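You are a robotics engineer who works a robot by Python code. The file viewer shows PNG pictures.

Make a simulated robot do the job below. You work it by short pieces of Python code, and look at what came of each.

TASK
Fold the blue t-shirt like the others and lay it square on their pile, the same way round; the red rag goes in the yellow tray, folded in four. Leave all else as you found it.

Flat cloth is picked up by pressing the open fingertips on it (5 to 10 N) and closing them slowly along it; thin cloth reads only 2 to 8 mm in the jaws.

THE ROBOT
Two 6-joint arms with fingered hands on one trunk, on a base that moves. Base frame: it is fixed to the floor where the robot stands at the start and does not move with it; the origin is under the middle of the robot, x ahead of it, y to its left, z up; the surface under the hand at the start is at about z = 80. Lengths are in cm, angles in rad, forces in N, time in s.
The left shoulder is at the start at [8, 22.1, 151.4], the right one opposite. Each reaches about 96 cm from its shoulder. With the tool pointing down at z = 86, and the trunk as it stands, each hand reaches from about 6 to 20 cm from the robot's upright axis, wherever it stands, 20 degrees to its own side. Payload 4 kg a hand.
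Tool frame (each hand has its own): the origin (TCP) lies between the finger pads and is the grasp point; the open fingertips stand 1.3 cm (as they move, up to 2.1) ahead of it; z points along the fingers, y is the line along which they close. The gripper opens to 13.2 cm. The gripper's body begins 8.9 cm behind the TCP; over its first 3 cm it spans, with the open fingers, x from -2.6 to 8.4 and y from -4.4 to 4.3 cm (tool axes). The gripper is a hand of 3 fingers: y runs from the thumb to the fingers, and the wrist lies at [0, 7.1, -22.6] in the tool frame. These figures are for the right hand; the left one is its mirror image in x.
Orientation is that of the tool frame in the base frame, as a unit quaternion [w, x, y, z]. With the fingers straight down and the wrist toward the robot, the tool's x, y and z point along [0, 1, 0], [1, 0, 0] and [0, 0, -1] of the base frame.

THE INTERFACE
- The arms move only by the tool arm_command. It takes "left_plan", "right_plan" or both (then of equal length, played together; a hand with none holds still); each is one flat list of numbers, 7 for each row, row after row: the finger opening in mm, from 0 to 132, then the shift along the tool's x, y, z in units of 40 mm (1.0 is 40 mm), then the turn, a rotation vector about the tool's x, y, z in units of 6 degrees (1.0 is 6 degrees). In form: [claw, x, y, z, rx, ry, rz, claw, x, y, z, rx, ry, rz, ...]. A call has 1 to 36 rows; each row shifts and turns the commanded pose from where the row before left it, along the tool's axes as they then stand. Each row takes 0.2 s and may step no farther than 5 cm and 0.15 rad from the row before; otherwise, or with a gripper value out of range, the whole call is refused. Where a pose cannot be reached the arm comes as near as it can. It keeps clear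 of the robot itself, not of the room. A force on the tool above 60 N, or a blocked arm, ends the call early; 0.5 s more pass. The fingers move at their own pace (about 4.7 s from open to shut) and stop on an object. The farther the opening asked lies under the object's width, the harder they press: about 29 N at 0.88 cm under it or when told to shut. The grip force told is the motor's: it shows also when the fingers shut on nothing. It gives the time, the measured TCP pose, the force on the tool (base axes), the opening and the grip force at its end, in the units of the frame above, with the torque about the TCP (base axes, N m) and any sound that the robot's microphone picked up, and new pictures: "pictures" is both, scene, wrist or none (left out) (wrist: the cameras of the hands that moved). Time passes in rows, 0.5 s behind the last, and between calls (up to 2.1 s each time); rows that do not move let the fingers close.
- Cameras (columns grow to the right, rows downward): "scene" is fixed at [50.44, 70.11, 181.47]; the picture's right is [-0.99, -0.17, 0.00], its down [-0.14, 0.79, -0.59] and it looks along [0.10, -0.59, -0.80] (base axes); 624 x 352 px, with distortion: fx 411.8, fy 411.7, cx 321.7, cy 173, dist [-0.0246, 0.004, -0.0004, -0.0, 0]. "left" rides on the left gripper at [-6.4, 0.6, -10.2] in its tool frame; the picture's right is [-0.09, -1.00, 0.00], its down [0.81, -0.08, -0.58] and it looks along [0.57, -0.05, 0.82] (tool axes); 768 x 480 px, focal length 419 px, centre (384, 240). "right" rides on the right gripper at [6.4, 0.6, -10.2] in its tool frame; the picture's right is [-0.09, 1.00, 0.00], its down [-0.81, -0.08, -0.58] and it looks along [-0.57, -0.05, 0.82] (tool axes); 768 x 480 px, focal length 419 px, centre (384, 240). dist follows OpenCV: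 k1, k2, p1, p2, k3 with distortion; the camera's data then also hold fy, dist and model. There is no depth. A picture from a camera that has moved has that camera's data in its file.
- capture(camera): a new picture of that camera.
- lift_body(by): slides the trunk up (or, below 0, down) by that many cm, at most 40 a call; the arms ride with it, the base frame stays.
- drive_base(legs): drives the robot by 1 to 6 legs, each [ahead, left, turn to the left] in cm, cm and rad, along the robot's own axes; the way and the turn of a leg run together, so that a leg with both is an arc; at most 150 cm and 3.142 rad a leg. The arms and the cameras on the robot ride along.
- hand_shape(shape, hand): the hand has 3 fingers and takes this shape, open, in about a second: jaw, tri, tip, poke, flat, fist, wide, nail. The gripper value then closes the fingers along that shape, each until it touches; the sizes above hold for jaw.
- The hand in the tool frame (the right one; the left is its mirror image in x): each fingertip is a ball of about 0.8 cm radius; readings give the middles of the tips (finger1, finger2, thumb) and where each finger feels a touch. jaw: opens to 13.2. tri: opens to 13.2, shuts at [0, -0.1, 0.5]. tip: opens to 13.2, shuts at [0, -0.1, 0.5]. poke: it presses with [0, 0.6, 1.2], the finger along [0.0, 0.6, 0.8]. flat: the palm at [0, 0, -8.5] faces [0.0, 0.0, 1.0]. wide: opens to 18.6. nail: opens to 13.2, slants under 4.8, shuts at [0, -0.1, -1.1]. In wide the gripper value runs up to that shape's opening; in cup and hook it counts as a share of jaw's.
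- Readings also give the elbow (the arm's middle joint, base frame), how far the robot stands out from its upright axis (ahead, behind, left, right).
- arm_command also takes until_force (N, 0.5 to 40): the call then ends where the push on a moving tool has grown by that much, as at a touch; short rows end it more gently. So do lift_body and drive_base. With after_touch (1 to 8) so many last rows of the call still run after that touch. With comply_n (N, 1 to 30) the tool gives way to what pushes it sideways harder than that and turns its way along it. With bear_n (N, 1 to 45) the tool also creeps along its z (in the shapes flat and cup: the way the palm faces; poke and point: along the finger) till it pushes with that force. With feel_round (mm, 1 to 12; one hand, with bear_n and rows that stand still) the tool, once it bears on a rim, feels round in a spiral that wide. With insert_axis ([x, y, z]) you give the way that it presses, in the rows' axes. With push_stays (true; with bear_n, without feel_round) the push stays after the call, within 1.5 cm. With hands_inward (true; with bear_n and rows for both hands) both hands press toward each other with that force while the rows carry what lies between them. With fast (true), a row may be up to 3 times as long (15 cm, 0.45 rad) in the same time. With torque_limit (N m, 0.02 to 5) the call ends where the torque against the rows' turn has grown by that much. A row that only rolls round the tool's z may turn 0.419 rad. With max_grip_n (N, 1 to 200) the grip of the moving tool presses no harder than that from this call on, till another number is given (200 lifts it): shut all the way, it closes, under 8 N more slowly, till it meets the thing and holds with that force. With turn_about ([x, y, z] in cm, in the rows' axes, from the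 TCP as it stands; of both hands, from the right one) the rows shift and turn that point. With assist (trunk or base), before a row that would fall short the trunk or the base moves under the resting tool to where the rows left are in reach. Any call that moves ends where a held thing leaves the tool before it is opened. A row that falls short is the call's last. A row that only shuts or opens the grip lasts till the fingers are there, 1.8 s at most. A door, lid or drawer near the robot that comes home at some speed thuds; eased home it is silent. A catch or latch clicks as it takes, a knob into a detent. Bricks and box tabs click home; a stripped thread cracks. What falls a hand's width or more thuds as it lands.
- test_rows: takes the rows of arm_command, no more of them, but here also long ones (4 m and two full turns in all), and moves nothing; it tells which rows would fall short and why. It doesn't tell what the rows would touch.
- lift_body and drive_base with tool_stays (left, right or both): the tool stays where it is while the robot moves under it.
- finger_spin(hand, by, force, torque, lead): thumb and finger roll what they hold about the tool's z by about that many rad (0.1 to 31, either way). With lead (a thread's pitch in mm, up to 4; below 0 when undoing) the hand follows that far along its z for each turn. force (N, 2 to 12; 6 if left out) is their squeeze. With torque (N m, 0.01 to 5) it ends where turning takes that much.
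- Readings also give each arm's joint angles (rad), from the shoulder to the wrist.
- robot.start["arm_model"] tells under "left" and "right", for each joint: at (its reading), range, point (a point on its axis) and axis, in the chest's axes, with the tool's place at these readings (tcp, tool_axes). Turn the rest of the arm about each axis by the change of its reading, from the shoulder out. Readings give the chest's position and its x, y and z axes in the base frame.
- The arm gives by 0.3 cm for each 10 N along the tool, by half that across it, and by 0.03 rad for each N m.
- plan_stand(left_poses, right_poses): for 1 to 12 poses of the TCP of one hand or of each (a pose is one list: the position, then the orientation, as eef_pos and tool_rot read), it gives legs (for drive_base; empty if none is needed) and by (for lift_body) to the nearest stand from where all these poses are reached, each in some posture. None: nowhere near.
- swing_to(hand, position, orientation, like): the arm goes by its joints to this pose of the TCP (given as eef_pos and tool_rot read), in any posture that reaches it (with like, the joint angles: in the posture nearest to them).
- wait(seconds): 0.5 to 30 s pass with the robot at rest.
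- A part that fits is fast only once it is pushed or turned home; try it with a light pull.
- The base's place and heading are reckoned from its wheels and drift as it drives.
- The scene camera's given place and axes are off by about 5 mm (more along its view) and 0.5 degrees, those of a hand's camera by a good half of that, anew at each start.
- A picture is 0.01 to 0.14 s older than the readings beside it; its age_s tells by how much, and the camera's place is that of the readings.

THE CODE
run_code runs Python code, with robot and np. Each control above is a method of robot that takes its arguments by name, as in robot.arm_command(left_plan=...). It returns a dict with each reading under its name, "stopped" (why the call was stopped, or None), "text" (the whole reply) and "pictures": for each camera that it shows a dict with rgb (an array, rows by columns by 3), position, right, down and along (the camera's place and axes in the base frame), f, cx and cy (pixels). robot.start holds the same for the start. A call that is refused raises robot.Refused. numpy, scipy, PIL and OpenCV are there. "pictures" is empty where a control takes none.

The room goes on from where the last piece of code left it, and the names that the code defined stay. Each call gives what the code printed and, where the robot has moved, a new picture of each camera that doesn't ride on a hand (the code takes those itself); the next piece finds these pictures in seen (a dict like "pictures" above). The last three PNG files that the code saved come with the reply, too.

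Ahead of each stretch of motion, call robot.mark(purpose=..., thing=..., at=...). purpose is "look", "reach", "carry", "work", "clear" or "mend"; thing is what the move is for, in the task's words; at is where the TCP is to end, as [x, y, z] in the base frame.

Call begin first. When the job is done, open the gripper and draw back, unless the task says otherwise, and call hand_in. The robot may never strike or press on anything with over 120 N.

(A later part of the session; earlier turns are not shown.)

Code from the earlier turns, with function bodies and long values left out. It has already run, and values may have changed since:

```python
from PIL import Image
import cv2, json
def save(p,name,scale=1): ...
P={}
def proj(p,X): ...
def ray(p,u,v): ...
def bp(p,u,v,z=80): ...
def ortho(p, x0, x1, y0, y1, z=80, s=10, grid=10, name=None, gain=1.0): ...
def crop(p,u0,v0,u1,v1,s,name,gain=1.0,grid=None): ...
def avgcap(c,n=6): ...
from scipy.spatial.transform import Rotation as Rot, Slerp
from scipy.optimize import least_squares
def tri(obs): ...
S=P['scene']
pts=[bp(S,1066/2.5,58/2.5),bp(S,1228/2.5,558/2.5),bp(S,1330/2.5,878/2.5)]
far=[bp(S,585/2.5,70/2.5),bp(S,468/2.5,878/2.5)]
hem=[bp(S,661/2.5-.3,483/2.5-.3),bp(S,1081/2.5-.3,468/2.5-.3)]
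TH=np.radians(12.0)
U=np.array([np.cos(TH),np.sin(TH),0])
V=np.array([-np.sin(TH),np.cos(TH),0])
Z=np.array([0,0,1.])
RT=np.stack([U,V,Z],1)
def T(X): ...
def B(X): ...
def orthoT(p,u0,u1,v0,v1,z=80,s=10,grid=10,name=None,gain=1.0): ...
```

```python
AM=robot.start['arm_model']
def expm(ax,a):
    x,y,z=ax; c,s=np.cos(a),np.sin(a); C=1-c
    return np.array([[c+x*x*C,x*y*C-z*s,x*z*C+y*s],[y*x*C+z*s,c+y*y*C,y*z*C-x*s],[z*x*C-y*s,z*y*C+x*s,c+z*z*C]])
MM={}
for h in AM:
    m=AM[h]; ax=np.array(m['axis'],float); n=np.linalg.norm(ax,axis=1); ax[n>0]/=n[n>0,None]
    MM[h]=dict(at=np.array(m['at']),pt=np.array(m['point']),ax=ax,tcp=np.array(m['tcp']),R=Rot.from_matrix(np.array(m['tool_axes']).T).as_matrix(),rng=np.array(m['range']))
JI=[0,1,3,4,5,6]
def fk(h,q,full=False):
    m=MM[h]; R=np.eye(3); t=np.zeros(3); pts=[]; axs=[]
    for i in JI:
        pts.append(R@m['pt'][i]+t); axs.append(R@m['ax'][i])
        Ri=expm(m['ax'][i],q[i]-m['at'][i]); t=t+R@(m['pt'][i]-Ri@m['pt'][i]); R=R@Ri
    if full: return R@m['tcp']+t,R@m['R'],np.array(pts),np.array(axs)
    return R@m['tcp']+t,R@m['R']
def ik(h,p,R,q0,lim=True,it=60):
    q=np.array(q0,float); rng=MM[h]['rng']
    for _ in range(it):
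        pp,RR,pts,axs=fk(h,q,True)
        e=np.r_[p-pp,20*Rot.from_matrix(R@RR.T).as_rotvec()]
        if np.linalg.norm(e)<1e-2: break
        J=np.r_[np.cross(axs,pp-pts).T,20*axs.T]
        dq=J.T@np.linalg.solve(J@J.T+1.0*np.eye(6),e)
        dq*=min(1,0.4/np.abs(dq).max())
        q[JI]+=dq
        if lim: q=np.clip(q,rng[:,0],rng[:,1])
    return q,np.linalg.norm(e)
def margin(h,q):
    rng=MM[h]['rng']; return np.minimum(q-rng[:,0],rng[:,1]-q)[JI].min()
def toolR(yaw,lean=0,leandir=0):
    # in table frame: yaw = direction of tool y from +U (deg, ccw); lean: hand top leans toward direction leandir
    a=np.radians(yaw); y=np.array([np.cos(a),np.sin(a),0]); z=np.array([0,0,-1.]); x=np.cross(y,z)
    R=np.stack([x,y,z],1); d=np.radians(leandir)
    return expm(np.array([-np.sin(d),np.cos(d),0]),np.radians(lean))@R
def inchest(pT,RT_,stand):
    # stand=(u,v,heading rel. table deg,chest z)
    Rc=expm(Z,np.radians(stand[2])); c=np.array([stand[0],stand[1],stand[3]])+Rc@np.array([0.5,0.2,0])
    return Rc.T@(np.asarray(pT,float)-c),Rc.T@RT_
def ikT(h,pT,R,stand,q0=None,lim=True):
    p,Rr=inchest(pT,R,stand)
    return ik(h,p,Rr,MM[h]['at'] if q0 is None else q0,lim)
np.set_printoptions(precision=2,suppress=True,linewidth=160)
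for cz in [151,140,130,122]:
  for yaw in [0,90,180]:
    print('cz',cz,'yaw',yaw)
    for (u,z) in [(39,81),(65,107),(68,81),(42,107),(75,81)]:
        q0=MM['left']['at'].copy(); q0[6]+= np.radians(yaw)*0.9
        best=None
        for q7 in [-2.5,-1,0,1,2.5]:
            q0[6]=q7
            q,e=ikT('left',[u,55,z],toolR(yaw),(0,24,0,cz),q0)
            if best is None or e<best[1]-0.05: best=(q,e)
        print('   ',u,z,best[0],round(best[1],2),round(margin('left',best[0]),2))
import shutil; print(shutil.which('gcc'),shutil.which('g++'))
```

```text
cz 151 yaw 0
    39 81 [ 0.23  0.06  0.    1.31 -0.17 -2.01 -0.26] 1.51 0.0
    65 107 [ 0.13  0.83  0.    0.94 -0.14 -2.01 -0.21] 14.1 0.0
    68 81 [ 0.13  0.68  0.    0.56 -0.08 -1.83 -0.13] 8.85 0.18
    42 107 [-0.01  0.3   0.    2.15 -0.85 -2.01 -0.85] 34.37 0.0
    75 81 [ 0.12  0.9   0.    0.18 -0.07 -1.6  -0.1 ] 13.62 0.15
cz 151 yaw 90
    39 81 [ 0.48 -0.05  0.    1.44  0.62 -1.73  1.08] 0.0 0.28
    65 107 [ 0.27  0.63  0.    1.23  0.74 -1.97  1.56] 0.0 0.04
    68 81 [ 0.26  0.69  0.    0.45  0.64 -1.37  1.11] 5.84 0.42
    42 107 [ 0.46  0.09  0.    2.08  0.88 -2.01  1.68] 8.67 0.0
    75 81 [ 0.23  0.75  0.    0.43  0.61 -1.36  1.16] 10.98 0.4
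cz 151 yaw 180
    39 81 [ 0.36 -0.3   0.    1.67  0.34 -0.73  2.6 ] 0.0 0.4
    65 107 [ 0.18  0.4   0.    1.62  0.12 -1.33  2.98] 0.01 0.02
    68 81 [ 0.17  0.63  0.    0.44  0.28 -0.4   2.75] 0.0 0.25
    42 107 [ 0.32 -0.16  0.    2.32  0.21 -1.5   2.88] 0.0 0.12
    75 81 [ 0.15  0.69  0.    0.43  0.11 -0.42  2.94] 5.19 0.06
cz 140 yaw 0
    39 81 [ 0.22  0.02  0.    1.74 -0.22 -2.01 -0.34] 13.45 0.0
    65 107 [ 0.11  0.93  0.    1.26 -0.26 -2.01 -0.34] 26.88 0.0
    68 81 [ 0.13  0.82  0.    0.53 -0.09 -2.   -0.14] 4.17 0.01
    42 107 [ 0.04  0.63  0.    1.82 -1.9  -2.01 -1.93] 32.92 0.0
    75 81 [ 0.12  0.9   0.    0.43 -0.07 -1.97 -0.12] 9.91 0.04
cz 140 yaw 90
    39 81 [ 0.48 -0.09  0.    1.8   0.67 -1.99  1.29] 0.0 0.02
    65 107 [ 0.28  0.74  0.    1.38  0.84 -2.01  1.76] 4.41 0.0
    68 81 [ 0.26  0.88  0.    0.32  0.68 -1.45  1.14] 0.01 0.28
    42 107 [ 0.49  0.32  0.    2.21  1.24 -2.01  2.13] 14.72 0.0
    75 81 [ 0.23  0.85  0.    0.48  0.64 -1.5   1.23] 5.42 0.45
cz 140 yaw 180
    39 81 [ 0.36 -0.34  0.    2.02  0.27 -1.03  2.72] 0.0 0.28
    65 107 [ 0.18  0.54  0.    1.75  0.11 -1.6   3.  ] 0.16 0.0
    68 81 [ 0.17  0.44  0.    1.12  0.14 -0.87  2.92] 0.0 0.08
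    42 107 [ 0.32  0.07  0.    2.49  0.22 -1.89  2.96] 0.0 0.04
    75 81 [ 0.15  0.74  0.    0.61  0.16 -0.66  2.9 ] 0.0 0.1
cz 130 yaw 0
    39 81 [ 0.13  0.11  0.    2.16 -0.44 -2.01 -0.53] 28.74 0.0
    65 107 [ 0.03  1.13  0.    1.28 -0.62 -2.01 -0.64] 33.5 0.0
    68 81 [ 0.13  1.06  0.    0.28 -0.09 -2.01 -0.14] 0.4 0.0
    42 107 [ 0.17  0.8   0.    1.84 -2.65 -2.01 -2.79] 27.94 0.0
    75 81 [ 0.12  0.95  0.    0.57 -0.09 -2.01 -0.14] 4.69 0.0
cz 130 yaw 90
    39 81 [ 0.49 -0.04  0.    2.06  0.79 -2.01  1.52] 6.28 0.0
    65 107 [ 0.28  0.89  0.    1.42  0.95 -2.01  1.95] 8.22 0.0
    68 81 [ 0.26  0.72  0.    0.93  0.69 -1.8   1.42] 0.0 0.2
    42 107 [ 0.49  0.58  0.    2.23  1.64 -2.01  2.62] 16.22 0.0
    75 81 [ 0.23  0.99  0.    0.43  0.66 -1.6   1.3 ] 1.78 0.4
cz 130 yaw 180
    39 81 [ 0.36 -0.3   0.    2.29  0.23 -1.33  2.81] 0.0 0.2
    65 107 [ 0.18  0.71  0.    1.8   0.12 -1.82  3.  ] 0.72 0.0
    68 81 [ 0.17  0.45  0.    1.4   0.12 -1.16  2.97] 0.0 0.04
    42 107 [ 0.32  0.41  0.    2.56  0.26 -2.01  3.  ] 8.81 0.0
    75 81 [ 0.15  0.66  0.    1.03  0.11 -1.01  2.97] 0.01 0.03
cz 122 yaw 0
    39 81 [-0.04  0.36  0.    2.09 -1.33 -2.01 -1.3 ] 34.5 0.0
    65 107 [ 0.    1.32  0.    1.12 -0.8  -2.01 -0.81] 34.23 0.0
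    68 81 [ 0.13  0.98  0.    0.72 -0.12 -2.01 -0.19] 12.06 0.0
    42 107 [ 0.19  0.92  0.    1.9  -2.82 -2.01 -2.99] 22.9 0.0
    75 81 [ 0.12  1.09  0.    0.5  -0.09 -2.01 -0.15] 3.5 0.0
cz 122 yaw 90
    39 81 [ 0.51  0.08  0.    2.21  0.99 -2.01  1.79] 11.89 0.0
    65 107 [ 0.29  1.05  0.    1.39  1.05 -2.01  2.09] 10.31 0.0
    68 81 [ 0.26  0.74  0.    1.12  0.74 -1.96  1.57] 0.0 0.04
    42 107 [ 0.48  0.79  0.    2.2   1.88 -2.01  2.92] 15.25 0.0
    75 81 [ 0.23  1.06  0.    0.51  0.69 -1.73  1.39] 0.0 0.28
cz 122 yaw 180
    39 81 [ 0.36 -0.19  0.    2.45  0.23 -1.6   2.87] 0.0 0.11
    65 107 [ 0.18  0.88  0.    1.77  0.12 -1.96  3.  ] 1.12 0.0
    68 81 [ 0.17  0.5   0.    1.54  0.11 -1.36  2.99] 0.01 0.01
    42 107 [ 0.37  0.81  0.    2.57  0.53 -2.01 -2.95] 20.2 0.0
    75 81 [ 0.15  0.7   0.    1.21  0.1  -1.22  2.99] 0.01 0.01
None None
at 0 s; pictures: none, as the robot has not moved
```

```python
Rr=P['right']
for z in [81,82,83,84]:
    a=T(bp(Rr,199.5,230.5,z)); b=T(bp(Rr,337,277,z)); c=T(bp(Rr,418,479,z))
    n1=T(bp(S,451,155,z)); n2=T(bp(S,434.5,87,z)); bar=T(bp(S,375,124,z)),T(bp(S,428,124,z))
    print(z,'peak',a,'far edge',b,c,'near',n1,n2,'bar',bar[0],bar[1])
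print('low',T(bp(Rr,239.5,219.5,80.5)),T(bp(Rr,32,261,80.5)),T(bp(Rr,362,266,80.7)),T(bp(Rr,426,479,80.7)))
print('flat bar end',T(bp(S,817/2.5,871/2.5,80.1)))
L=P['left']
print('flat peaks',T(bp(L,473/1.5,432/1.5,80.1)),T(bp(L,823/1.5,399/1.5,80.1)))
stand0=(0,0,-12,151.4)
def best(h,p,R,stand,q7s=(-2.5,-1,0,1,2.5)):
    out=None
    for q7 in q7s:
        q0=np.array([0.5 if h=='left' else -0.2,0.3,0,1.4,0.0,-1.2,q7])
        q,e=ikT(h,p,R,stand,q0)
        if out is None or e<out[1]-0.05 or (e<0.05 and margin(h,q)>margin(h,out[0])): out=(q,e)
    return out
for cz in [143,138,133]:
    print(cz)
    for h,v in [('left',53.5),('right',-7.8)]:
        for (u,z) in [(37,82),(65,108),(68,82),(42,108),(73,82)]:
            q,e=best(h,[u,v,z],toolR(180),(0,0,-12,cz))
            print('   ',h,u,z,q,round(e,2),round(margin(h,q),2))
```

```text
81 peak [ 42.68 -16.22  81.  ] far edge [ 49.22 -22.02  81.  ] [ 47.54 -49.37  81.  ] near [ 20.03 -21.48  81.  ] [ 18.8  -52.91  81.  ] bar [ 42.37 -35.64  81.  ] [ 24.7  -34.95  81.  ]
82 peak [ 43.39 -15.74  82.  ] far edge [ 49.61 -21.26  82.  ] [ 48.01 -47.29  82.  ] near [ 20.47 -20.69  82.  ] [ 19.25 -51.81  82.  ] bar [ 42.59 -34.71  82.  ] [ 25.09 -34.03  82.  ]
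83 peak [ 44.09 -15.26  83.  ] far edge [ 50.  -20.5  83. ] [ 48.48 -45.21  83.  ] near [ 20.91 -19.89  83.  ] [ 19.7 -50.7  83. ] bar [ 42.8  -33.78  83.  ] [ 25.48 -33.1   83.  ]
84 peak [ 44.8  -14.77  84.  ] far edge [ 50.39 -19.73  84.  ] [ 48.95 -43.12  84.  ] near [ 21.34 -19.1   84.  ] [ 20.15 -49.6   84.  ] bar [ 43.02 -32.85  84.  ] [ 25.87 -32.18  84.  ]
low [ 45.05 -16.48  80.5 ] [ 30.77 -15.37  80.5 ] [ 50.97 -21.86  80.7 ] [ 48.18 -50.24  80.7 ]
flat bar end [61.76 34.23 80.1 ]
flat peaks [61.67 60.95 80.1 ] [46.11 60.85 80.1 ]
143
    left 37 82 [ 1.3  -0.01  0.    1.66  0.63 -1.34  2.  ] 0.01 0.56
    left 65 108 [ 0.85  0.64  0.    1.49  0.39 -1.55  2.61] 0.0 0.39
    left 68 82 [ 0.82  0.68  0.    0.64  0.54 -0.8   2.26] 0.0 0.61
    left 42 108 [ 1.19  0.29  0.    2.1   0.6  -1.89  2.5 ] 0.0 0.11
    left 73 82 [ 0.77  0.79  0.    0.48  0.49 -0.71  2.31] 2.14 0.45
    right 37 82 [-0.74 -0.2   0.    1.85 -0.38 -1.06 -2.53] 0.0 0.47
    right 65 108 [-0.49  0.65  0.    1.48 -0.18 -1.45 -2.91] 0.0 0.1
    right 68 82 [-0.47  0.73  0.    0.56 -0.29 -0.63 -2.7 ] 0.0 0.3
    right 42 108 [-0.67  0.17  0.    2.27 -0.29 -1.79 -2.85] 0.0 0.15
    right 73 82 [-0.45  0.8   0.    0.48 -0.21 -0.59 -2.79] 3.2 0.21
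138
    left 37 82 [ 1.3  -0.    0.    1.8   0.61 -1.46  2.08] 0.0 0.55
    left 65 108 [ 0.85  0.71  0.    1.53  0.39 -1.64  2.66] 0.0 0.35
    left 68 82 [ 0.82  0.62  0.    0.9   0.46 -0.98  2.38] 0.0 0.62
    left 42 108 [ 1.19  0.38  0.    2.14  0.63 -2.01  2.58] 0.0 0.0
    left 73 82 [ 0.77  0.86  0.    0.47  0.51 -0.78  2.31] 0.0 0.44
    right 37 82 [-0.74 -0.19  0.    1.99 -0.35 -1.2  -2.59] 0.0 0.42
    right 65 108 [-0.49  0.72  0.    1.52 -0.18 -1.56 -2.93] 0.0 0.08
    right 68 82 [-0.47  0.65  0.    0.85 -0.23 -0.84 -2.79] 0.0 0.22
    right 42 108 [-0.67  0.29  0.    2.31 -0.31 -1.94 -2.9 ] 0.0 0.07
    right 73 82 [-0.45  1.04  0.    0.1  -0.33 -0.47 -2.66] 0.6 0.06
133
    left 37 82 [ 1.3   0.02  0.    1.92  0.61 -1.57  2.17] 0.0 0.43
    left 65 108 [ 0.85  0.79  0.    1.55  0.4  -1.73  2.69] 0.0 0.27
    left 68 82 [ 0.82  0.61  0.    1.07  0.42 -1.12  2.46] 0.0 0.54
    left 42 108 [ 1.19  0.5   0.    2.16  0.67 -2.01  2.68] 3.34 0.0
    left 73 82 [ 0.77  0.78  0.    0.77  0.42 -0.98  2.44] 0.0 0.56
    right 37 82 [-0.74 -0.17  0.    2.11 -0.34 -1.34 -2.64] 0.0 0.36
    right 65 108 [-0.49  0.8   0.    1.54 -0.18 -1.66 -2.94] 0.0 0.06
    right 68 82 [-0.47  0.63  0.    1.03 -0.2  -0.99 -2.83] 0.0 0.17
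    right 42 108 [-0.67  0.42  0.    2.33 -0.33 -2.01 -2.95] 2.45 0.0
    right 73 82 [-0.45  0.85  0.    0.63 -0.21 -0.81 -2.81] 0.0 0.2
at 0 s; pictures: none, as the robot has not moved
```

```python
ST=dict(robot.start)
CLAW={'left':132.,'right':132.}
def upd(r):
    for k,v in r.items():
        if k not in('pictures',): ST[k]=v
    for c,p in (r.get('pictures') or {}).items(): P[c]=p
    return r
def pose(h):
    q=ST[h+'_tool_rot']; R=Rot.from_quat([q[1],q[2],q[3],q[0]]).as_matrix()
    return T(np.array(ST[h+'_eef_pos'],float)),RT.T@R
def stand():
    c=T(np.array(ST['chest position'])); hd=np.degrees(ST['robot x, y, heading'][2])-12
    o=expm(Z,np.radians(hd))@np.array([0.5,0.2,0])
    return (c[0]-o[0],c[1]-o[1],hd,c[2])
def yawof(R): return np.degrees(np.arctan2(R[1,1],R[0,1]))
def status(r=None):
    if r is not None: print('stopped:',r['stopped'],' t',r.get('t'))
    for h in['left','right']:
        p,R=pose(h)
        print(h,'T',p,'yaw %.1f'%yawof(R),'z',R[:,2],'F',T(np.array(ST[h+'_wrist_force'])),'w',ST[h+'_grip_width'],'g',ST[h+'_gripper_force'],'q',np.array(ST[h+'_joint angles']))
    print('stand',np.array(stand()))
def rows(h,traj,start=None):
    p,R=pose(h) if start is None else start
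    out=[]
    for (pn,Rn,c) in traj:
        d=R.T@(np.asarray(pn)-p)/4.0; w=Rot.from_matrix(R.T@Rn).as_rotvec()/np.radians(6)
        out+= [float(c)]+[float(x) for x in d]+[float(x) for x in w]
        p,R=np.asarray(pn,float),Rn
    return out
def ease(n,a=0.3):
    # trapezoid-like velocity profile, n samples ending at 1
    t=(np.arange(n)+0.5)/n
    v=np.minimum(1,np.minimum(t,1-t)/a); v=np.sin(v*np.pi/2)
    return np.cumsum(v)/v.sum()
def check(h,traj,st=None,q0=None,verbose=True):
    st=st or stand(); q=np.array(ST[h+'_joint angles'] if q0 is None else q0); es=[];ms=[];js=[]
    for (p,R,c) in traj:
        qn,e=ikT(h,p,R,st,q); js.append(np.abs(qn-q).max()); q=qn; es.append(e); ms.append(margin(h,q))
    r=np.array(rows(h,traj)).reshape(-1,7)
    if verbose: print(h,'maxerr %.2f at %d'%(max(es),np.argmax(es)),'min margin %.2f at %d'%(min(ms),np.argmin(ms)),'max dq %.2f'%max(js),'step %.2f turn %.3f'%(np.linalg.norm(r[:,1:4],axis=1).max()*4,np.linalg.norm(r[:,4:],axis=1).max()*np.radians(6)),'q end',q)
    return q,np.array(es),np.array(ms)
def go(L=None,R=None,test=False,**kw):
    a={}
    if L is not None: a['left_plan']=rows('left',L)
    if R is not None: a['right_plan']=rows('right',R)
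    if test:
        r=robot.test_rows(**a); print(r['text']); return r
    r=upd(robot.arm_command(**a,**kw))
    if L is not None: CLAW['left']=L[-1][2]
    if R is not None: CLAW['right']=R[-1][2]
    status(r); return r
def line(p0,p1,y0,y1,c0,c1,n,a=0.3,lean=(0,0),ld=0):
    s=ease(n,a); p0=np.array(p0,float); p1=np.array(p1,float)
    return [(p0+(p1-p0)*k,toolR(y0+(y1-y0)*k,lean[0]+(lean[1]-lean[0])*k,ld),c0+(c1-c0)*k) for k in s]
status()
pl,Rl=pose('left'); pr,Rr_=pose('right')
def appr(p0,p1,n=28):
    s=ease(n,0.2); out=[]
    for k in s:
        kz=np.clip((k-0.3)/0.7,0,1); kz=kz*kz*(3-2*kz); kp=np.clip((k-0.08)/0.92,0,1)
        p=p0+(np.array(p1)-p0)*np.array([kp,kp,kz])
        out.append((p,toolR(-12+192*k),132+(62-132)*k))
    return out
TL=appr(pl,[39.4,53.5,97]); TR=appr(pr,[39.2,-7.8,97])
check('left',TL); check('right',TR)
go(TL,TR,test=True);
```

```text
left T [55.58 48.86 91.39] yaw -12.0 z [-0. -0. -1.] F [0. 0. 0.] w 13.17 g 0.1 q [ 0.71  0.56  0.    0.9  -0.47 -1.98 -0.79]
right T [ 55.36 -12.31  91.52] yaw -11.9 z [ 0.  0. -1.] F [0. 0. 0.] w 13.17 g 0.0 q [-0.37  0.68  0.    0.69  0.26 -2.02  0.4 ]
stand [ -0.04   0.06 -12.06 151.41]
left maxerr 4.78 at 9 min margin 0.00 at 3 max dq 0.14 step 0.91 turn 0.140 q end [ 1.25  0.03  0.    1.81  0.59 -1.46  2.15]
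right maxerr 2.95 at 7 min margin 0.00 at 3 max dq 0.14 step 0.91 turn 0.140 q end [-0.7  -0.13  0.    1.98 -0.33 -1.23 -2.64]
left hand would fall short: row 4, 5, 6, 7, 8, 9, 10, 12, 14, 17 (row 4: joint 5 at its end (1 is at the shoulder); short by 0.2 cm and 0.122 rad; another posture of the arm reaches the last pose; with assist the robot looks for a place from which the rows are in reach)
right hand would fall short: row 4, 5, 6, 7, 8, 9, 10, 11, 12, 13 (row 4: joint 5 at its end (1 is at the shoulder); short by 0.3 cm and 0.052 rad; another posture of the arm reaches the last pose; with assist the robot looks for a place from which the rows are in reach)
left fingertips at the last pose, as now bent (base frame): [[19.8, 60.0, 96.6], [20.3, 57.7, 96.6], [34.6, 62.0, 96.7]]
right fingertips at the last pose, as now bent (base frame): [[32.8, -2.3, 96.6], [32.3, 0.0, 96.6], [47.1, 2.0, 96.7]]
at 0 s; pictures: scene
```

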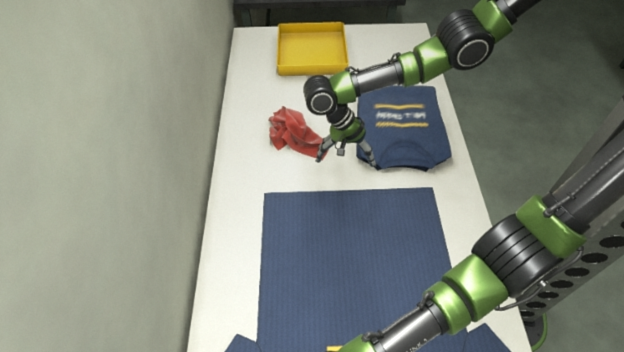

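```python
def fkT(h,q,st=None):
    st=st or stand()
    p,R=fk(h,q); Rc=expm(Z,np.radians(st[2])); c=np.array([st[0],st[1],st[3]])+Rc@np.array([0.5,0.2,0])
    return c+Rc@p,Rc@R
def jpath(h,p1,R1,c1,n,q7s=None,q1=None,a=0.2,bump=0):
    q0=np.array(ST[h+'_joint angles']); st=stand()
    if q1 is None:
        q1,e=(ikT(h,p1,R1,st,q0) if q7s is None else best(h,p1,R1,st,q7s))
        if e>0.1: print('IK err',e)
    p0,R0=pose(h); pf,Rf=fkT(h,q0); dp=p0-pf; dR=Rot.from_matrix(R0@Rf.T).as_rotvec()
    pe,Re=fkT(h,q1); dp1=np.array(p1)-pe; dR1=Rot.from_matrix(R1@Re.T).as_rotvec()
    out=[]
    for k in ease(n,a):
        p,R=fkT(h,q0+(q1-q0)*k)
        out.append((p+dp*(1-k)+dp1*k+Z*bump*np.sin(np.pi*k),Rot.from_rotvec(dR*(1-k)+dR1*k).as_matrix()@R,CLAW[h]+(c1-CLAW[h])*k))
    return out
TL=jpath('left',[39.4,53.5,97],toolR(180),62,30,q7s=[2.2]); TR=jpath('right',[39.2,-7.8,97],toolR(180),62,30,q7s=[-2.6])
for a,b in list(zip(TL,TR))[::3]: print(a[0],a[1][:,2],b[0],b[1][:,2])
check('left',TL); check('right',TR)
go(TL,TR,test=True);
```

```text
[55.62 49.02 91.35] [ 0.01  0.01 -1.  ] [ 55.44 -12.14  91.44] [ 0.01  0.01 -1.  ]
[55.92 51.23 90.97] [ 0.11  0.1  -0.99] [56.25 -9.83 90.66] [ 0.11  0.12 -0.99]
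[55.49 54.79 91.05] [ 0.2   0.27 -0.94] [56.45 -6.13 90.28] [ 0.22  0.3  -0.93]
[53.77 58.01 91.69] [ 0.21  0.43 -0.88] [55.13 -2.82 90.63] [ 0.23  0.47 -0.86]
[50.95 60.3  92.5 ] [ 0.14  0.54 -0.83] [52.47 -0.46 91.29] [ 0.15  0.58 -0.8 ]
[47.52 61.32 93.2 ] [ 0.03  0.57 -0.82] [48.96  0.58 91.95] [ 0.04  0.61 -0.79]
[44.11 60.93 93.75] [-0.08  0.51 -0.85] [45.32  0.15 92.54] [-0.08  0.55 -0.83]
[41.37 59.22 94.32] [-0.14  0.38 -0.91] [42.21 -1.66 93.3 ] [-0.14  0.41 -0.9 ]
[39.76 56.53 95.29] [-0.11  0.2  -0.97] [40.11 -4.53 94.66] [-0.11  0.21 -0.97]
[39.39 54.06 96.62] [-0.03  0.04 -1.  ] [39.29 -7.19 96.48] [-0.03  0.04 -1.  ]
left maxerr 0.00 at 29 min margin 0.05 at 0 max dq 0.11 step 1.25 turn 0.140 q end [ 1.25  0.03  0.    1.81  0.59 -1.46  2.15]
right maxerr 0.00 at 29 min margin 0.02 at 0 max dq 0.12 step 1.31 turn 0.142 q end [-0.7  -0.13  0.    1.98 -0.33 -1.23 -2.64]
every row is in reach
left fingertips at the last pose, as now bent (base frame): [[19.8, 60.0, 96.6], [20.3, 57.7, 96.6], [34.6, 62.0, 96.7]]
right fingertips at the last pose, as now bent (base frame): [[32.8, -2.3, 96.6], [32.3, 0.0, 96.6], [47.2, 2.0, 96.7]]
at 0 s; pictures: scene
```

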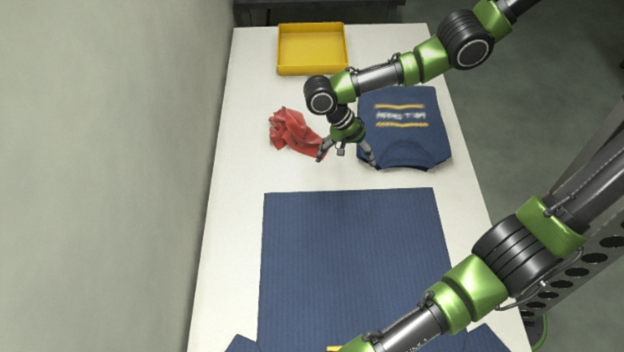

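```python
robot.mark(purpose='reach',thing='blue t-shirt, near side fold line at shoulder and hem',at=[float(x) for x in B([39.4,53.5,82])])
r=go(TL,TR,pictures='both')
print(r['text'])
save(P['left'],'left.png',1.5); save(P['right'],'right.png',1.5)
a=orthoT(P['left'],5,95,-20,70,s=8,grid=5,gain=1.3); b=orthoT(P['right'],5,95,-20,70,s=8,grid=5,gain=1.3)
Image.fromarray(np.hstack([a,b])).save('o1.png')
```

```text
stopped: None  t 7.5
left T [39.29 53.42 97.13] yaw -180.0 z [-0.  0. -1.] F [-0.04  0.31 -0.8 ] w 6.25 g 0.0 q [ 1.25  0.03  0.    1.82  0.59 -1.47  2.16]
right T [39.01 -7.93 97.09] yaw 179.9 z [ 0.  0. -1.] F [ 0.24  0.15 -0.3 ] w 6.29 g 0.1 q [-0.7  -0.14  0.    2.   -0.33 -1.23 -2.64]
stand [ -0.35   0.02 -12.06 151.41]
t: 7.5
left_eef_pos: [27.33, 60.42, 97.13]
left_tool_rot: [0.001, 0.777, -0.629, -0.001]
left_wrist_force: [-0.1, 0.3, -0.8]
left_ft_torque: [-0.04, 0.0, -0.02]
left_grip_width: 6.25
left_gripper_force: 0.0
left_shape: jaw
left_fingertips: [[-1.17, 3.91, 0.46], [1.23, 3.9, 0.42], [0.03, -3.98, 0.36]]
left_joint angles: [1.246, 0.028, 0.0, 1.82, 0.588, -1.468, 2.157]
left_elbow: [9.5, 26.7, 114.0]
right_eef_pos: [39.81, 0.35, 97.09]
right_tool_rot: [-0.002, 0.777, -0.63, -0.001]
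right_wrist_force: [0.2, 0.2, -0.3]
right_ft_torque: [-0.04, 0.02, -0.01]
right_grip_width: 6.29
right_gripper_force: 0.1
right_shape: jaw
right_fingertips: [[1.22, 4.07, 0.49], [-1.18, 4.02, 0.54], [0.06, -4.01, 0.32]]
right_joint angles: [-0.698, -0.143, 0.0, 1.997, -0.325, -1.23, -2.641]
right_elbow: [6.8, -23.1, 113.8]
left joints allow a turn about the tool's z of: [0.873, -0.698]
right joints allow a turn about the tool's z of: [1.222, -0.175]
trunk travel left (down, up): [-76.7, 7.3]
robot x, y, heading: [-0.08, 0.07, -0.001]
stands out: [47.0, 29.0, 69.0, 32.0]
chest position: [0.15, 0.15, 151.41]
chest axes: [[1.0, 0.0, -0.001], [0.0, 1.0, -0.001], [0.001, 0.001, 1.0]]
at 8 s; pictures: scene, left.png, right.png, o1.png
```

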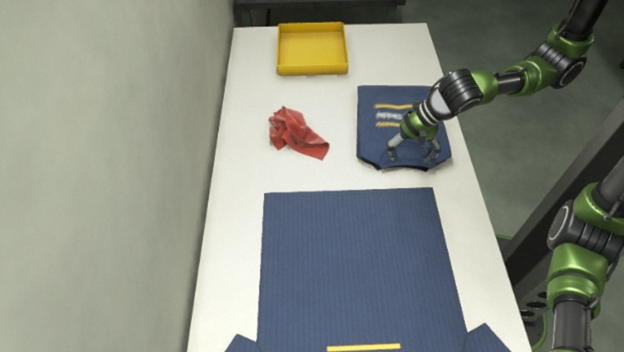

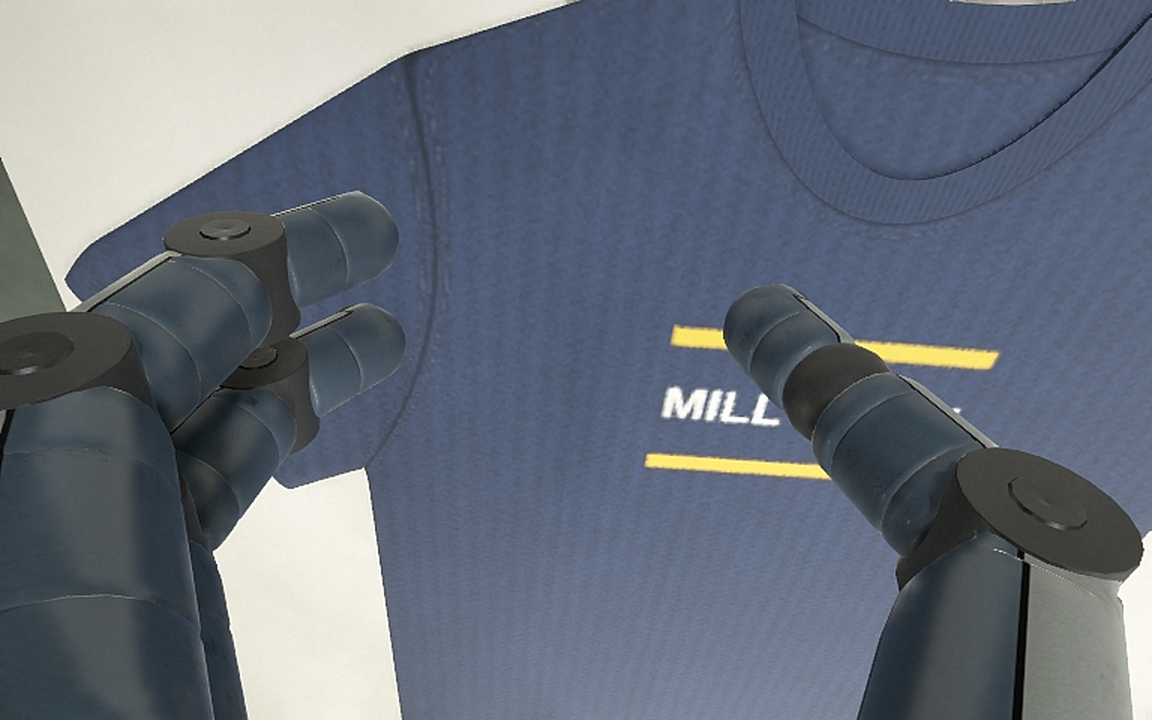

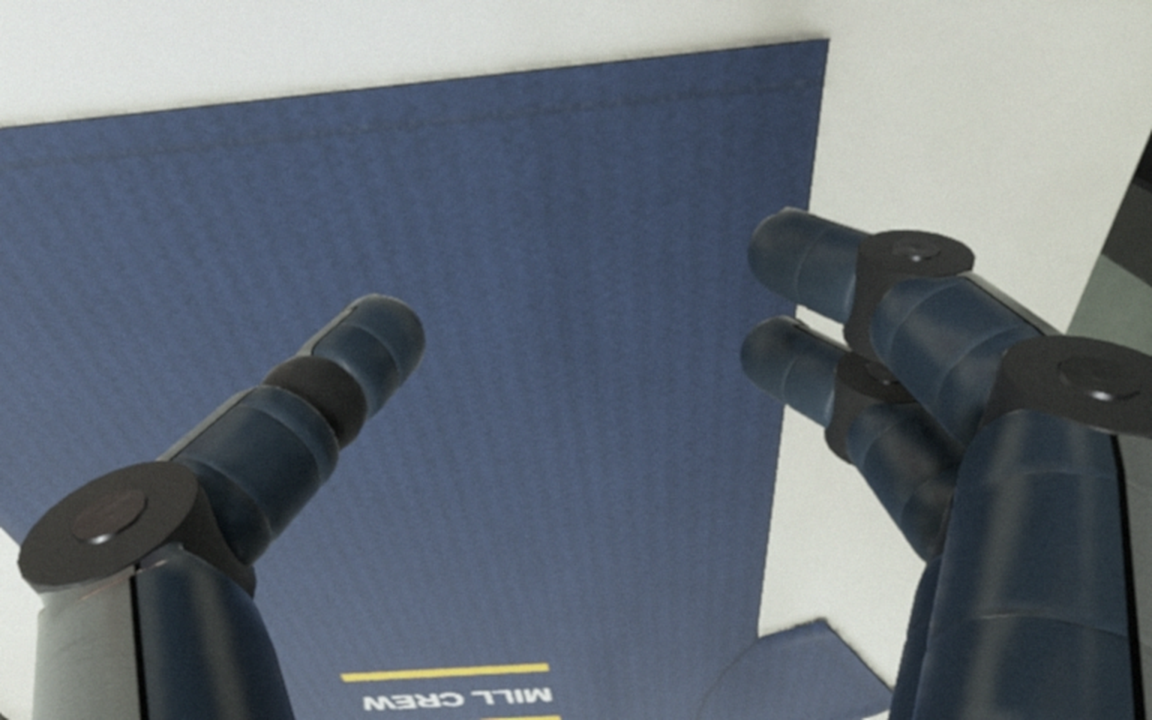

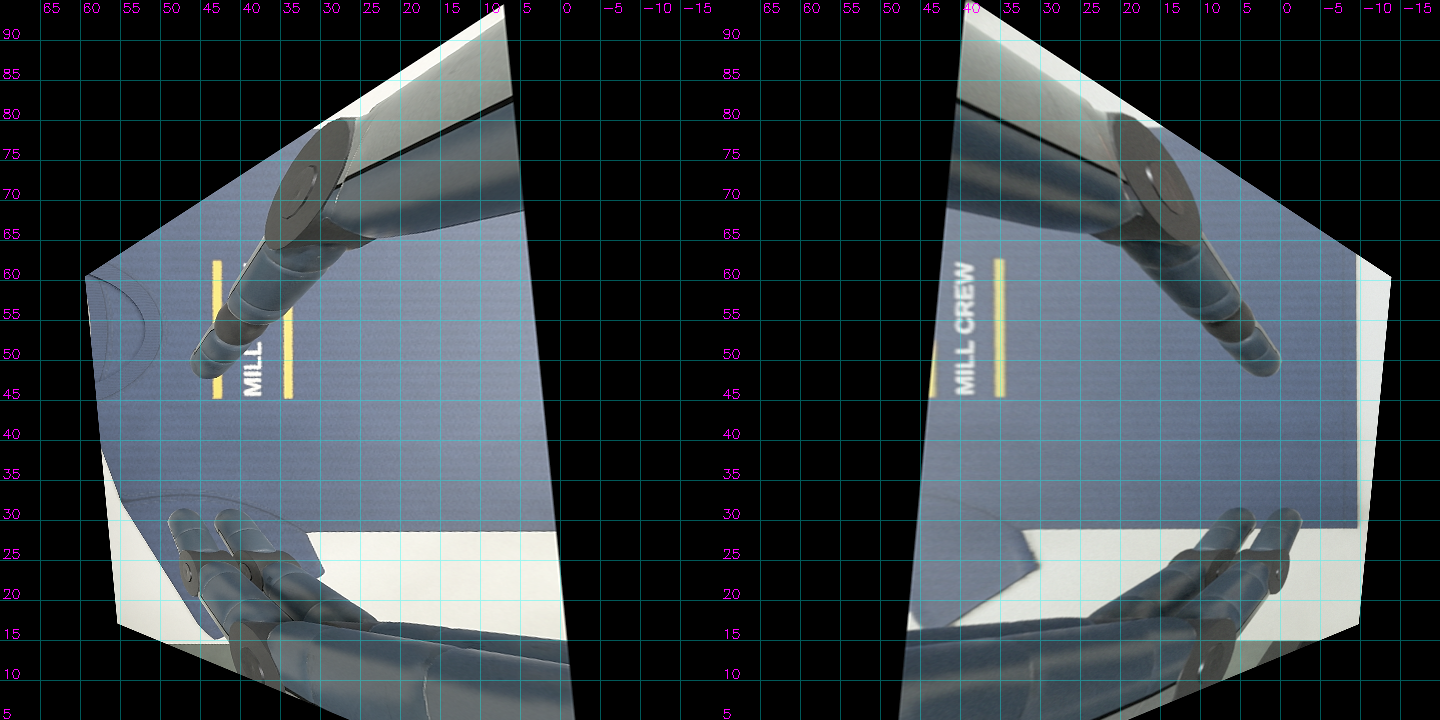

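```python
S0=avgcap('scene',8); L0=avgcap('left',3); R0=avgcap('right',3)
crop(S0,210,300,520,352,5,'c1.png',1.3,10)
crop(S0,250,70,470,205,6,'c2.png',1.3,10)
crop(S0,260,10,370,90,10,'c3.png',1.0,10)
for nm,p,u,v in [('hem near',R0,828/1.5-.2,39/1.5-.2),('armpit R',R0,758/1.5,637/1.5),('sleeve R',R0,823/1.5,619/1.5),('bar n R',R0,548/1.5,667/1.5),('bar f R',R0,342/1.5,678/1.5),
  ('armpit L',L0,366/1.5,467/1.5),('sleeve L',L0,289/1.5,488/1.5),('bar n L',L0,646/1.5,461/1.5),('tip L',L0,65/1.5,279/1.5),('sh L',L0,410/1.5,53/1.5),('bar2 n',L0,672/1.5,336/1.5),('bar2 f',L0,997/1.5,360/1.5)]:
    print(nm,T(bp(p,u,v,80.15)))
```

```text
hem near [29.09 -9.59 80.15]
armpit R [28.76 32.07 80.15]
sleeve R [24.1  30.1  80.15]
bar n R [45.38 34.88 80.15]
bar f R [62.54 34.99 80.15]
armpit L [28.61 31.93 80.15]
sleeve L [23.7  29.65 80.15]
bar n L [45.25 34.03 80.15]
tip L [15.3  43.36 80.15]
sh L [32.56 55.   80.15]
bar2 n [45.2  42.9  80.15]
bar2 f [62.49 43.04 80.15]
at 8 s; pictures: c1.png, c2.png, c3.png
```

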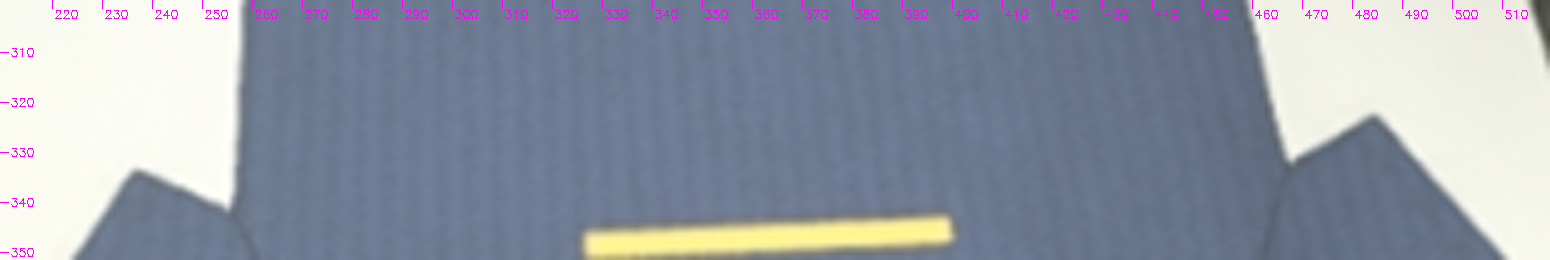

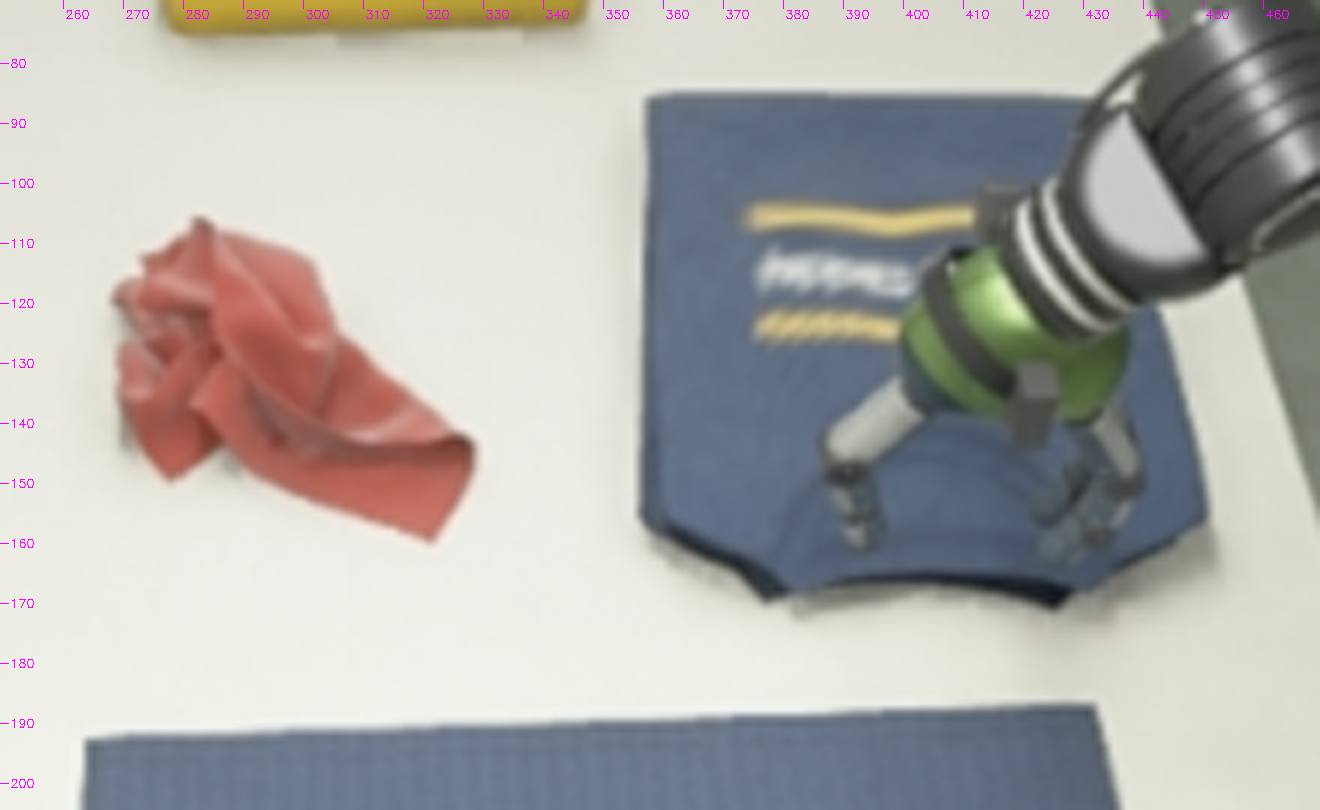

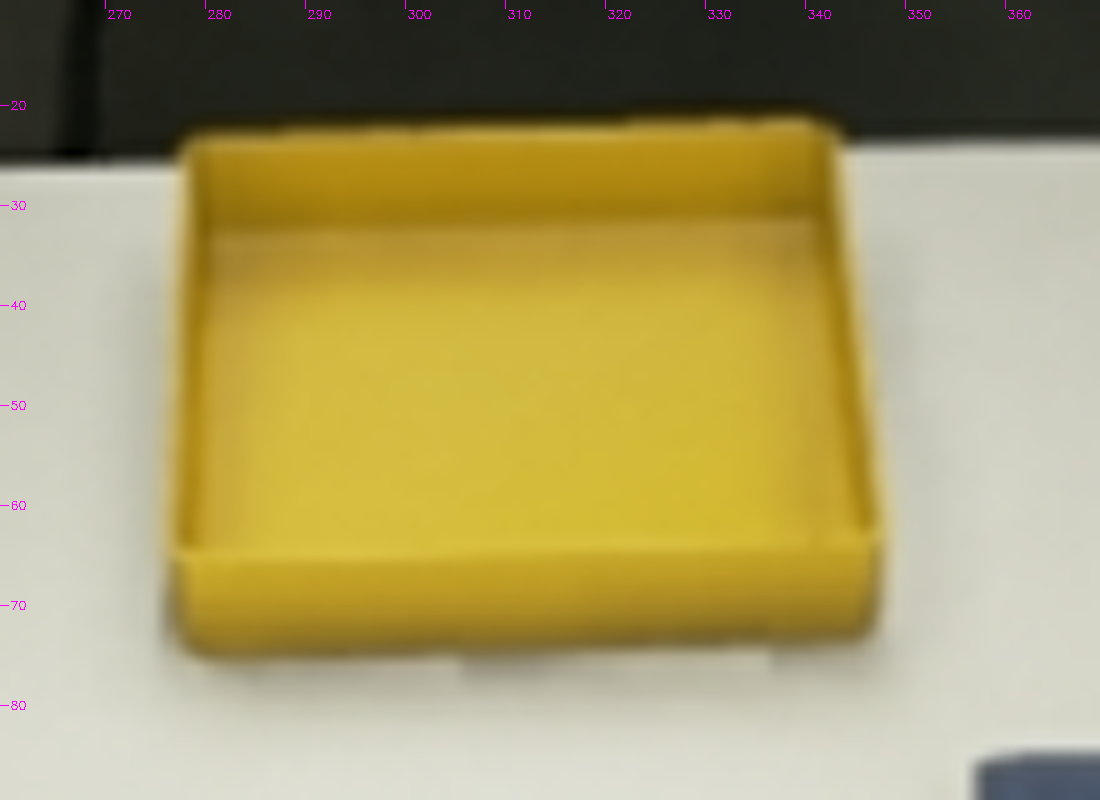

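```python
pr,Rr_=pose('right')
cor=[((29.0,-9.6,80.15),(432.2,186.8)),((78.9,-9.6,80.15),(263.7,192.7)),((28.7,32,80.15),(467.3,332.3)),((23.8,29.8,80.15),(484.6,322.3)),((79.1,32,80.15),(256,341.5)),((84,29.8,80.15),(236.5,333.2)),((45.3,34.3,80.15),(399.8,345.3)),((62.5,34.4,80.15),(326.3,348.4)),(pr+Rr_@np.array([.06,-4.01,.32]),(393.2,158.5)),((45.05,-16.48,80.5),(377,170)),((30.77,-15.37,80.5),(425.5,171))]
def adj(p,x):
    q=dict(p); Rm=Rot.from_rotvec(x[3:]).as_matrix(); q['position']=p['position']+x[:3]
    for k in['right','down','along']: q[k]=Rm@p[k]
    return q
def res(x):
    q=adj(S0,x); return np.r_[np.concatenate([proj(q,B(a))-np.array(b) for a,b in cor])/0.8,x[:3]/0.6,x[3:]/0.009]
XS=least_squares(res,np.zeros(6)).x; print(XS[:3],np.degrees(XS[3:]),res(XS)[:-6]*0.8)
def scene(n=4): return adj(avgcap('scene',n),XS)
SC0=adj(S0,XS); SC00=adj(S,XS)
print('pile',[T(bp(SC0,u,v,z)) for u,v,z in[(357.5,85.5,82.2),(434.5,86,82.2),(451,155.5,82.2),(358.5,155,82.2),(381,168,82.3),(431,168,82.3)]])
print('tray',[T(bp(SC0,u,v,z)) for u,v,z in[(277.5,75.3,80),(347,73.5,80),(280,33,80.3),(341.5,31,80.3),(277,64.5,85),(347.5,63,85),(277.5,23,85),(343.5,21.3,85)]])
robot.mark(purpose='reach',thing='blue t-shirt, near side fold line at shoulder and hem',at=[float(x) for x in B([39.4,53.3,81.4])])
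r=upd(robot.lift_body(by=-10)); status(r)
pl,_=pose('left'); pr,_=pose('right')
TL=line(pl,[39.4,53.3,82.0],180,180,62,62,6); TR=line(pr,[39.4,-7.0,82.0],180,180,62,62,6)
r=go(TL,TR,pictures='wrist')
save(P['left'],'left.png',1); save(P['right'],'right.png',1)
```

```text
[ 0.03 -0.71  0.02] [ 0.48 -0.3   0.18] [ 0.57  0.71  0.5   0.72  0.41 -0.3   0.95 -0.61 -0.32 -0.52 -0.85 -1.05  0.08  0.    0.16  0.51  0.91  0.3  -0.66  0.02 -1.96  0.35]
pile [array([ 47.71, -52.46,  82.2 ]), array([ 20.61, -51.06,  82.2 ]), array([ 21.76, -19.8 ,  82.2 ]), array([ 50.18, -21.2 ,  82.2 ]), array([ 43.9 , -15.86,  82.3 ]), array([ 28.88, -15.22,  82.3 ])]
tray [array([ 76.36, -61.73,  80.  ]), array([ 50.65, -61.56,  80.  ]), array([ 76.  , -87.13,  80.3 ]), array([ 51.  , -87.29,  80.3 ]), array([ 76.08, -61.7 ,  85.  ]), array([ 50.7 , -61.37,  85.  ]), array([ 76.58, -87.03,  85.  ]), array([ 50.38, -86.92,  85.  ])]
stopped: None  t 9.2
left T [39.32 53.4  87.18] yaw -180.0 z [-0.  0. -1.] F [0.16 0.27 0.5 ] w 6.25 g 0.0 q [ 1.25  0.03  0.    1.82  0.59 -1.47  2.16]
right T [39.04 -7.94 87.18] yaw 179.9 z [ 0.  0. -1.] F [ 0.19 -0.55 -0.3 ] w 6.29 g 0.1 q [-0.7  -0.14  0.    2.   -0.32 -1.23 -2.64]
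stand [ -0.31   0.04 -12.06 141.41]
stopped: None  t 10.8
left T [39.39 53.3  82.01] yaw -180.0 z [ 0.01 -0.   -1.  ] F [-0.24 -0.15  0.  ] w 6.25 g 0.0 q [ 1.25  0.01  0.    1.69  0.61 -1.34  2.07]
right T [39.35 -6.97 81.94] yaw 179.9 z [-0. -0. -1.] F [ 0.15 -0.24  0.  ] w 6.29 g 0.2 q [-0.72 -0.13  0.    1.84 -0.37 -1.1  -2.56]
stand [ -0.35   0.02 -12.06 141.44]
at 11 s; pictures: scene, left.png, right.png
```

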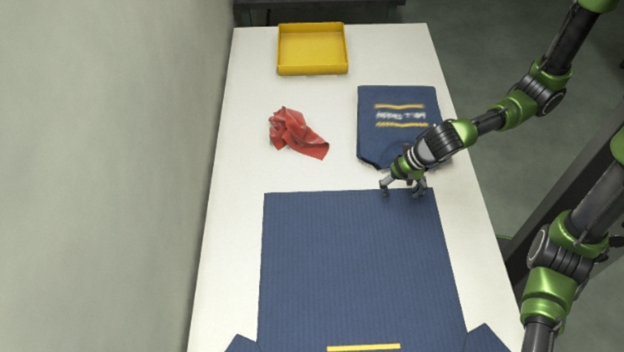

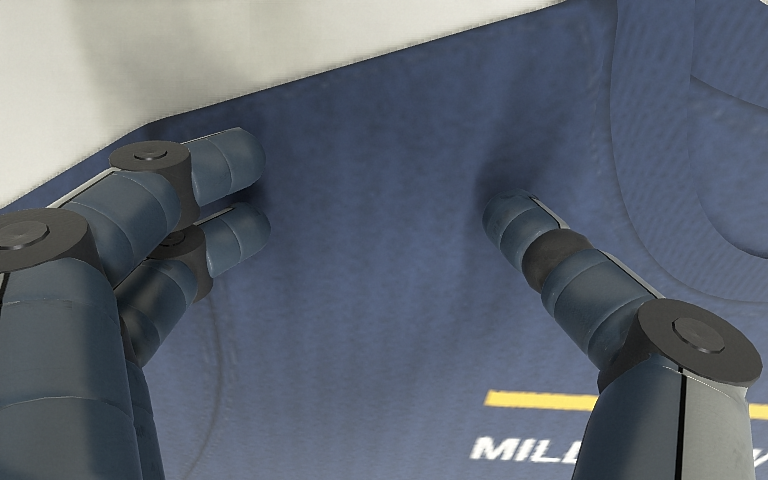

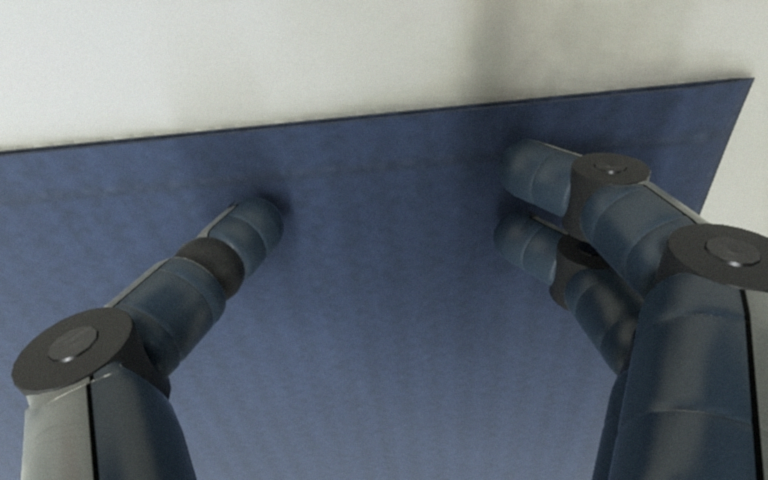

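```python
def pinch(hands,w0,bear=7,pre=5,step=4,post=3,**kw):
    cl=[w0]*pre+list(np.arange(w0-step,3,-step))+[0]*post
    plan=[]
    for c in cl: plan+=[float(c),0,0,0,0,0,0]
    a={h+'_plan':plan for h in hands}
    r=upd(robot.arm_command(**a,bear_n=bear,pictures='wrist',**kw))
    for h in hands: CLAW[h]=0.
    status(r); return r
r=pinch(['left','right'],62)
print(r['text'])
save(P['left'],'left.png',1.3); save(P['right'],'right.png',1.3)
```

```text
stopped: None  t 20.2
left T [39.34 53.3  81.28] yaw -180.0 z [ 0.01  0.   -1.  ] F [-1.41 -1.34  6.9 ] w 1.29 g 29.5 q [ 1.25  0.01  0.    1.66  0.61 -1.32  2.06]
right T [39.35 -6.96 81.37] yaw 179.9 z [ 0. -0. -1.] F [-0.56  0.73  7.7 ] w 1.11 g 29.1 q [-0.72 -0.13  0.    1.82 -0.37 -1.08 -2.56]
stand [ -0.5   -0.05 -12.06 141.45]
t: 20.2
left_eef_pos: [27.4, 60.31, 81.28]
left_tool_rot: [-0.003, 0.777, -0.629, 0.001]
left_wrist_force: [-1.1, -1.6, 6.9]
left_mean force: [-0.2, -0.5, 6.33]
left_ft_torque: [-0.01, 0.02, 0.02]
left_grip_width: 1.29
left_gripper_force: 29.5
left_shape: jaw
left_fingertips: [[-1.23, 0.86, 0.34], [1.15, 0.92, 0.37], [-0.01, -1.09, 0.08]]
left_joint angles: [1.246, 0.014, 0.0, 1.663, 0.611, -1.321, 2.058]
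left_elbow: [9.4, 26.1, 104.0]
right_eef_pos: [39.94, 1.37, 81.37]
right_tool_rot: [0.0, 0.777, -0.63, 0.001]
right_wrist_force: [-0.7, 0.6, 7.7]
right_mean force: [-0.29, 0.3, 6.49]
right_ft_torque: [0.05, 0.03, 0.0]
right_grip_width: 1.11
right_gripper_force: 29.1
right_shape: jaw
right_fingertips: [[1.23, 0.76, 0.3], [-1.27, 0.89, 0.33], [-0.06, -0.85, 0.13]]
right_joint angles: [-0.723, -0.131, 0.0, 1.817, -0.37, -1.082, -2.555]
right_elbow: [7.1, -22.8, 103.8]
left joints allow a turn about the tool's z of: [1.047, -0.698]
right joints allow a turn about the tool's z of: [1.571, -0.175]
trunk travel left (down, up): [-66.7, 17.3]
robot x, y, heading: [-0.08, 0.07, -0.001]
stands out: [46.0, 29.0, 69.0, 32.0]
chest position: [0.02, 0.05, 141.45]
chest axes: [[1.0, 0.0, -0.0001], [0.0, 1.0, -0.0003], [0.0001, 0.0003, 1.0]]
at 20 s; pictures: scene, left.png, right.png
```

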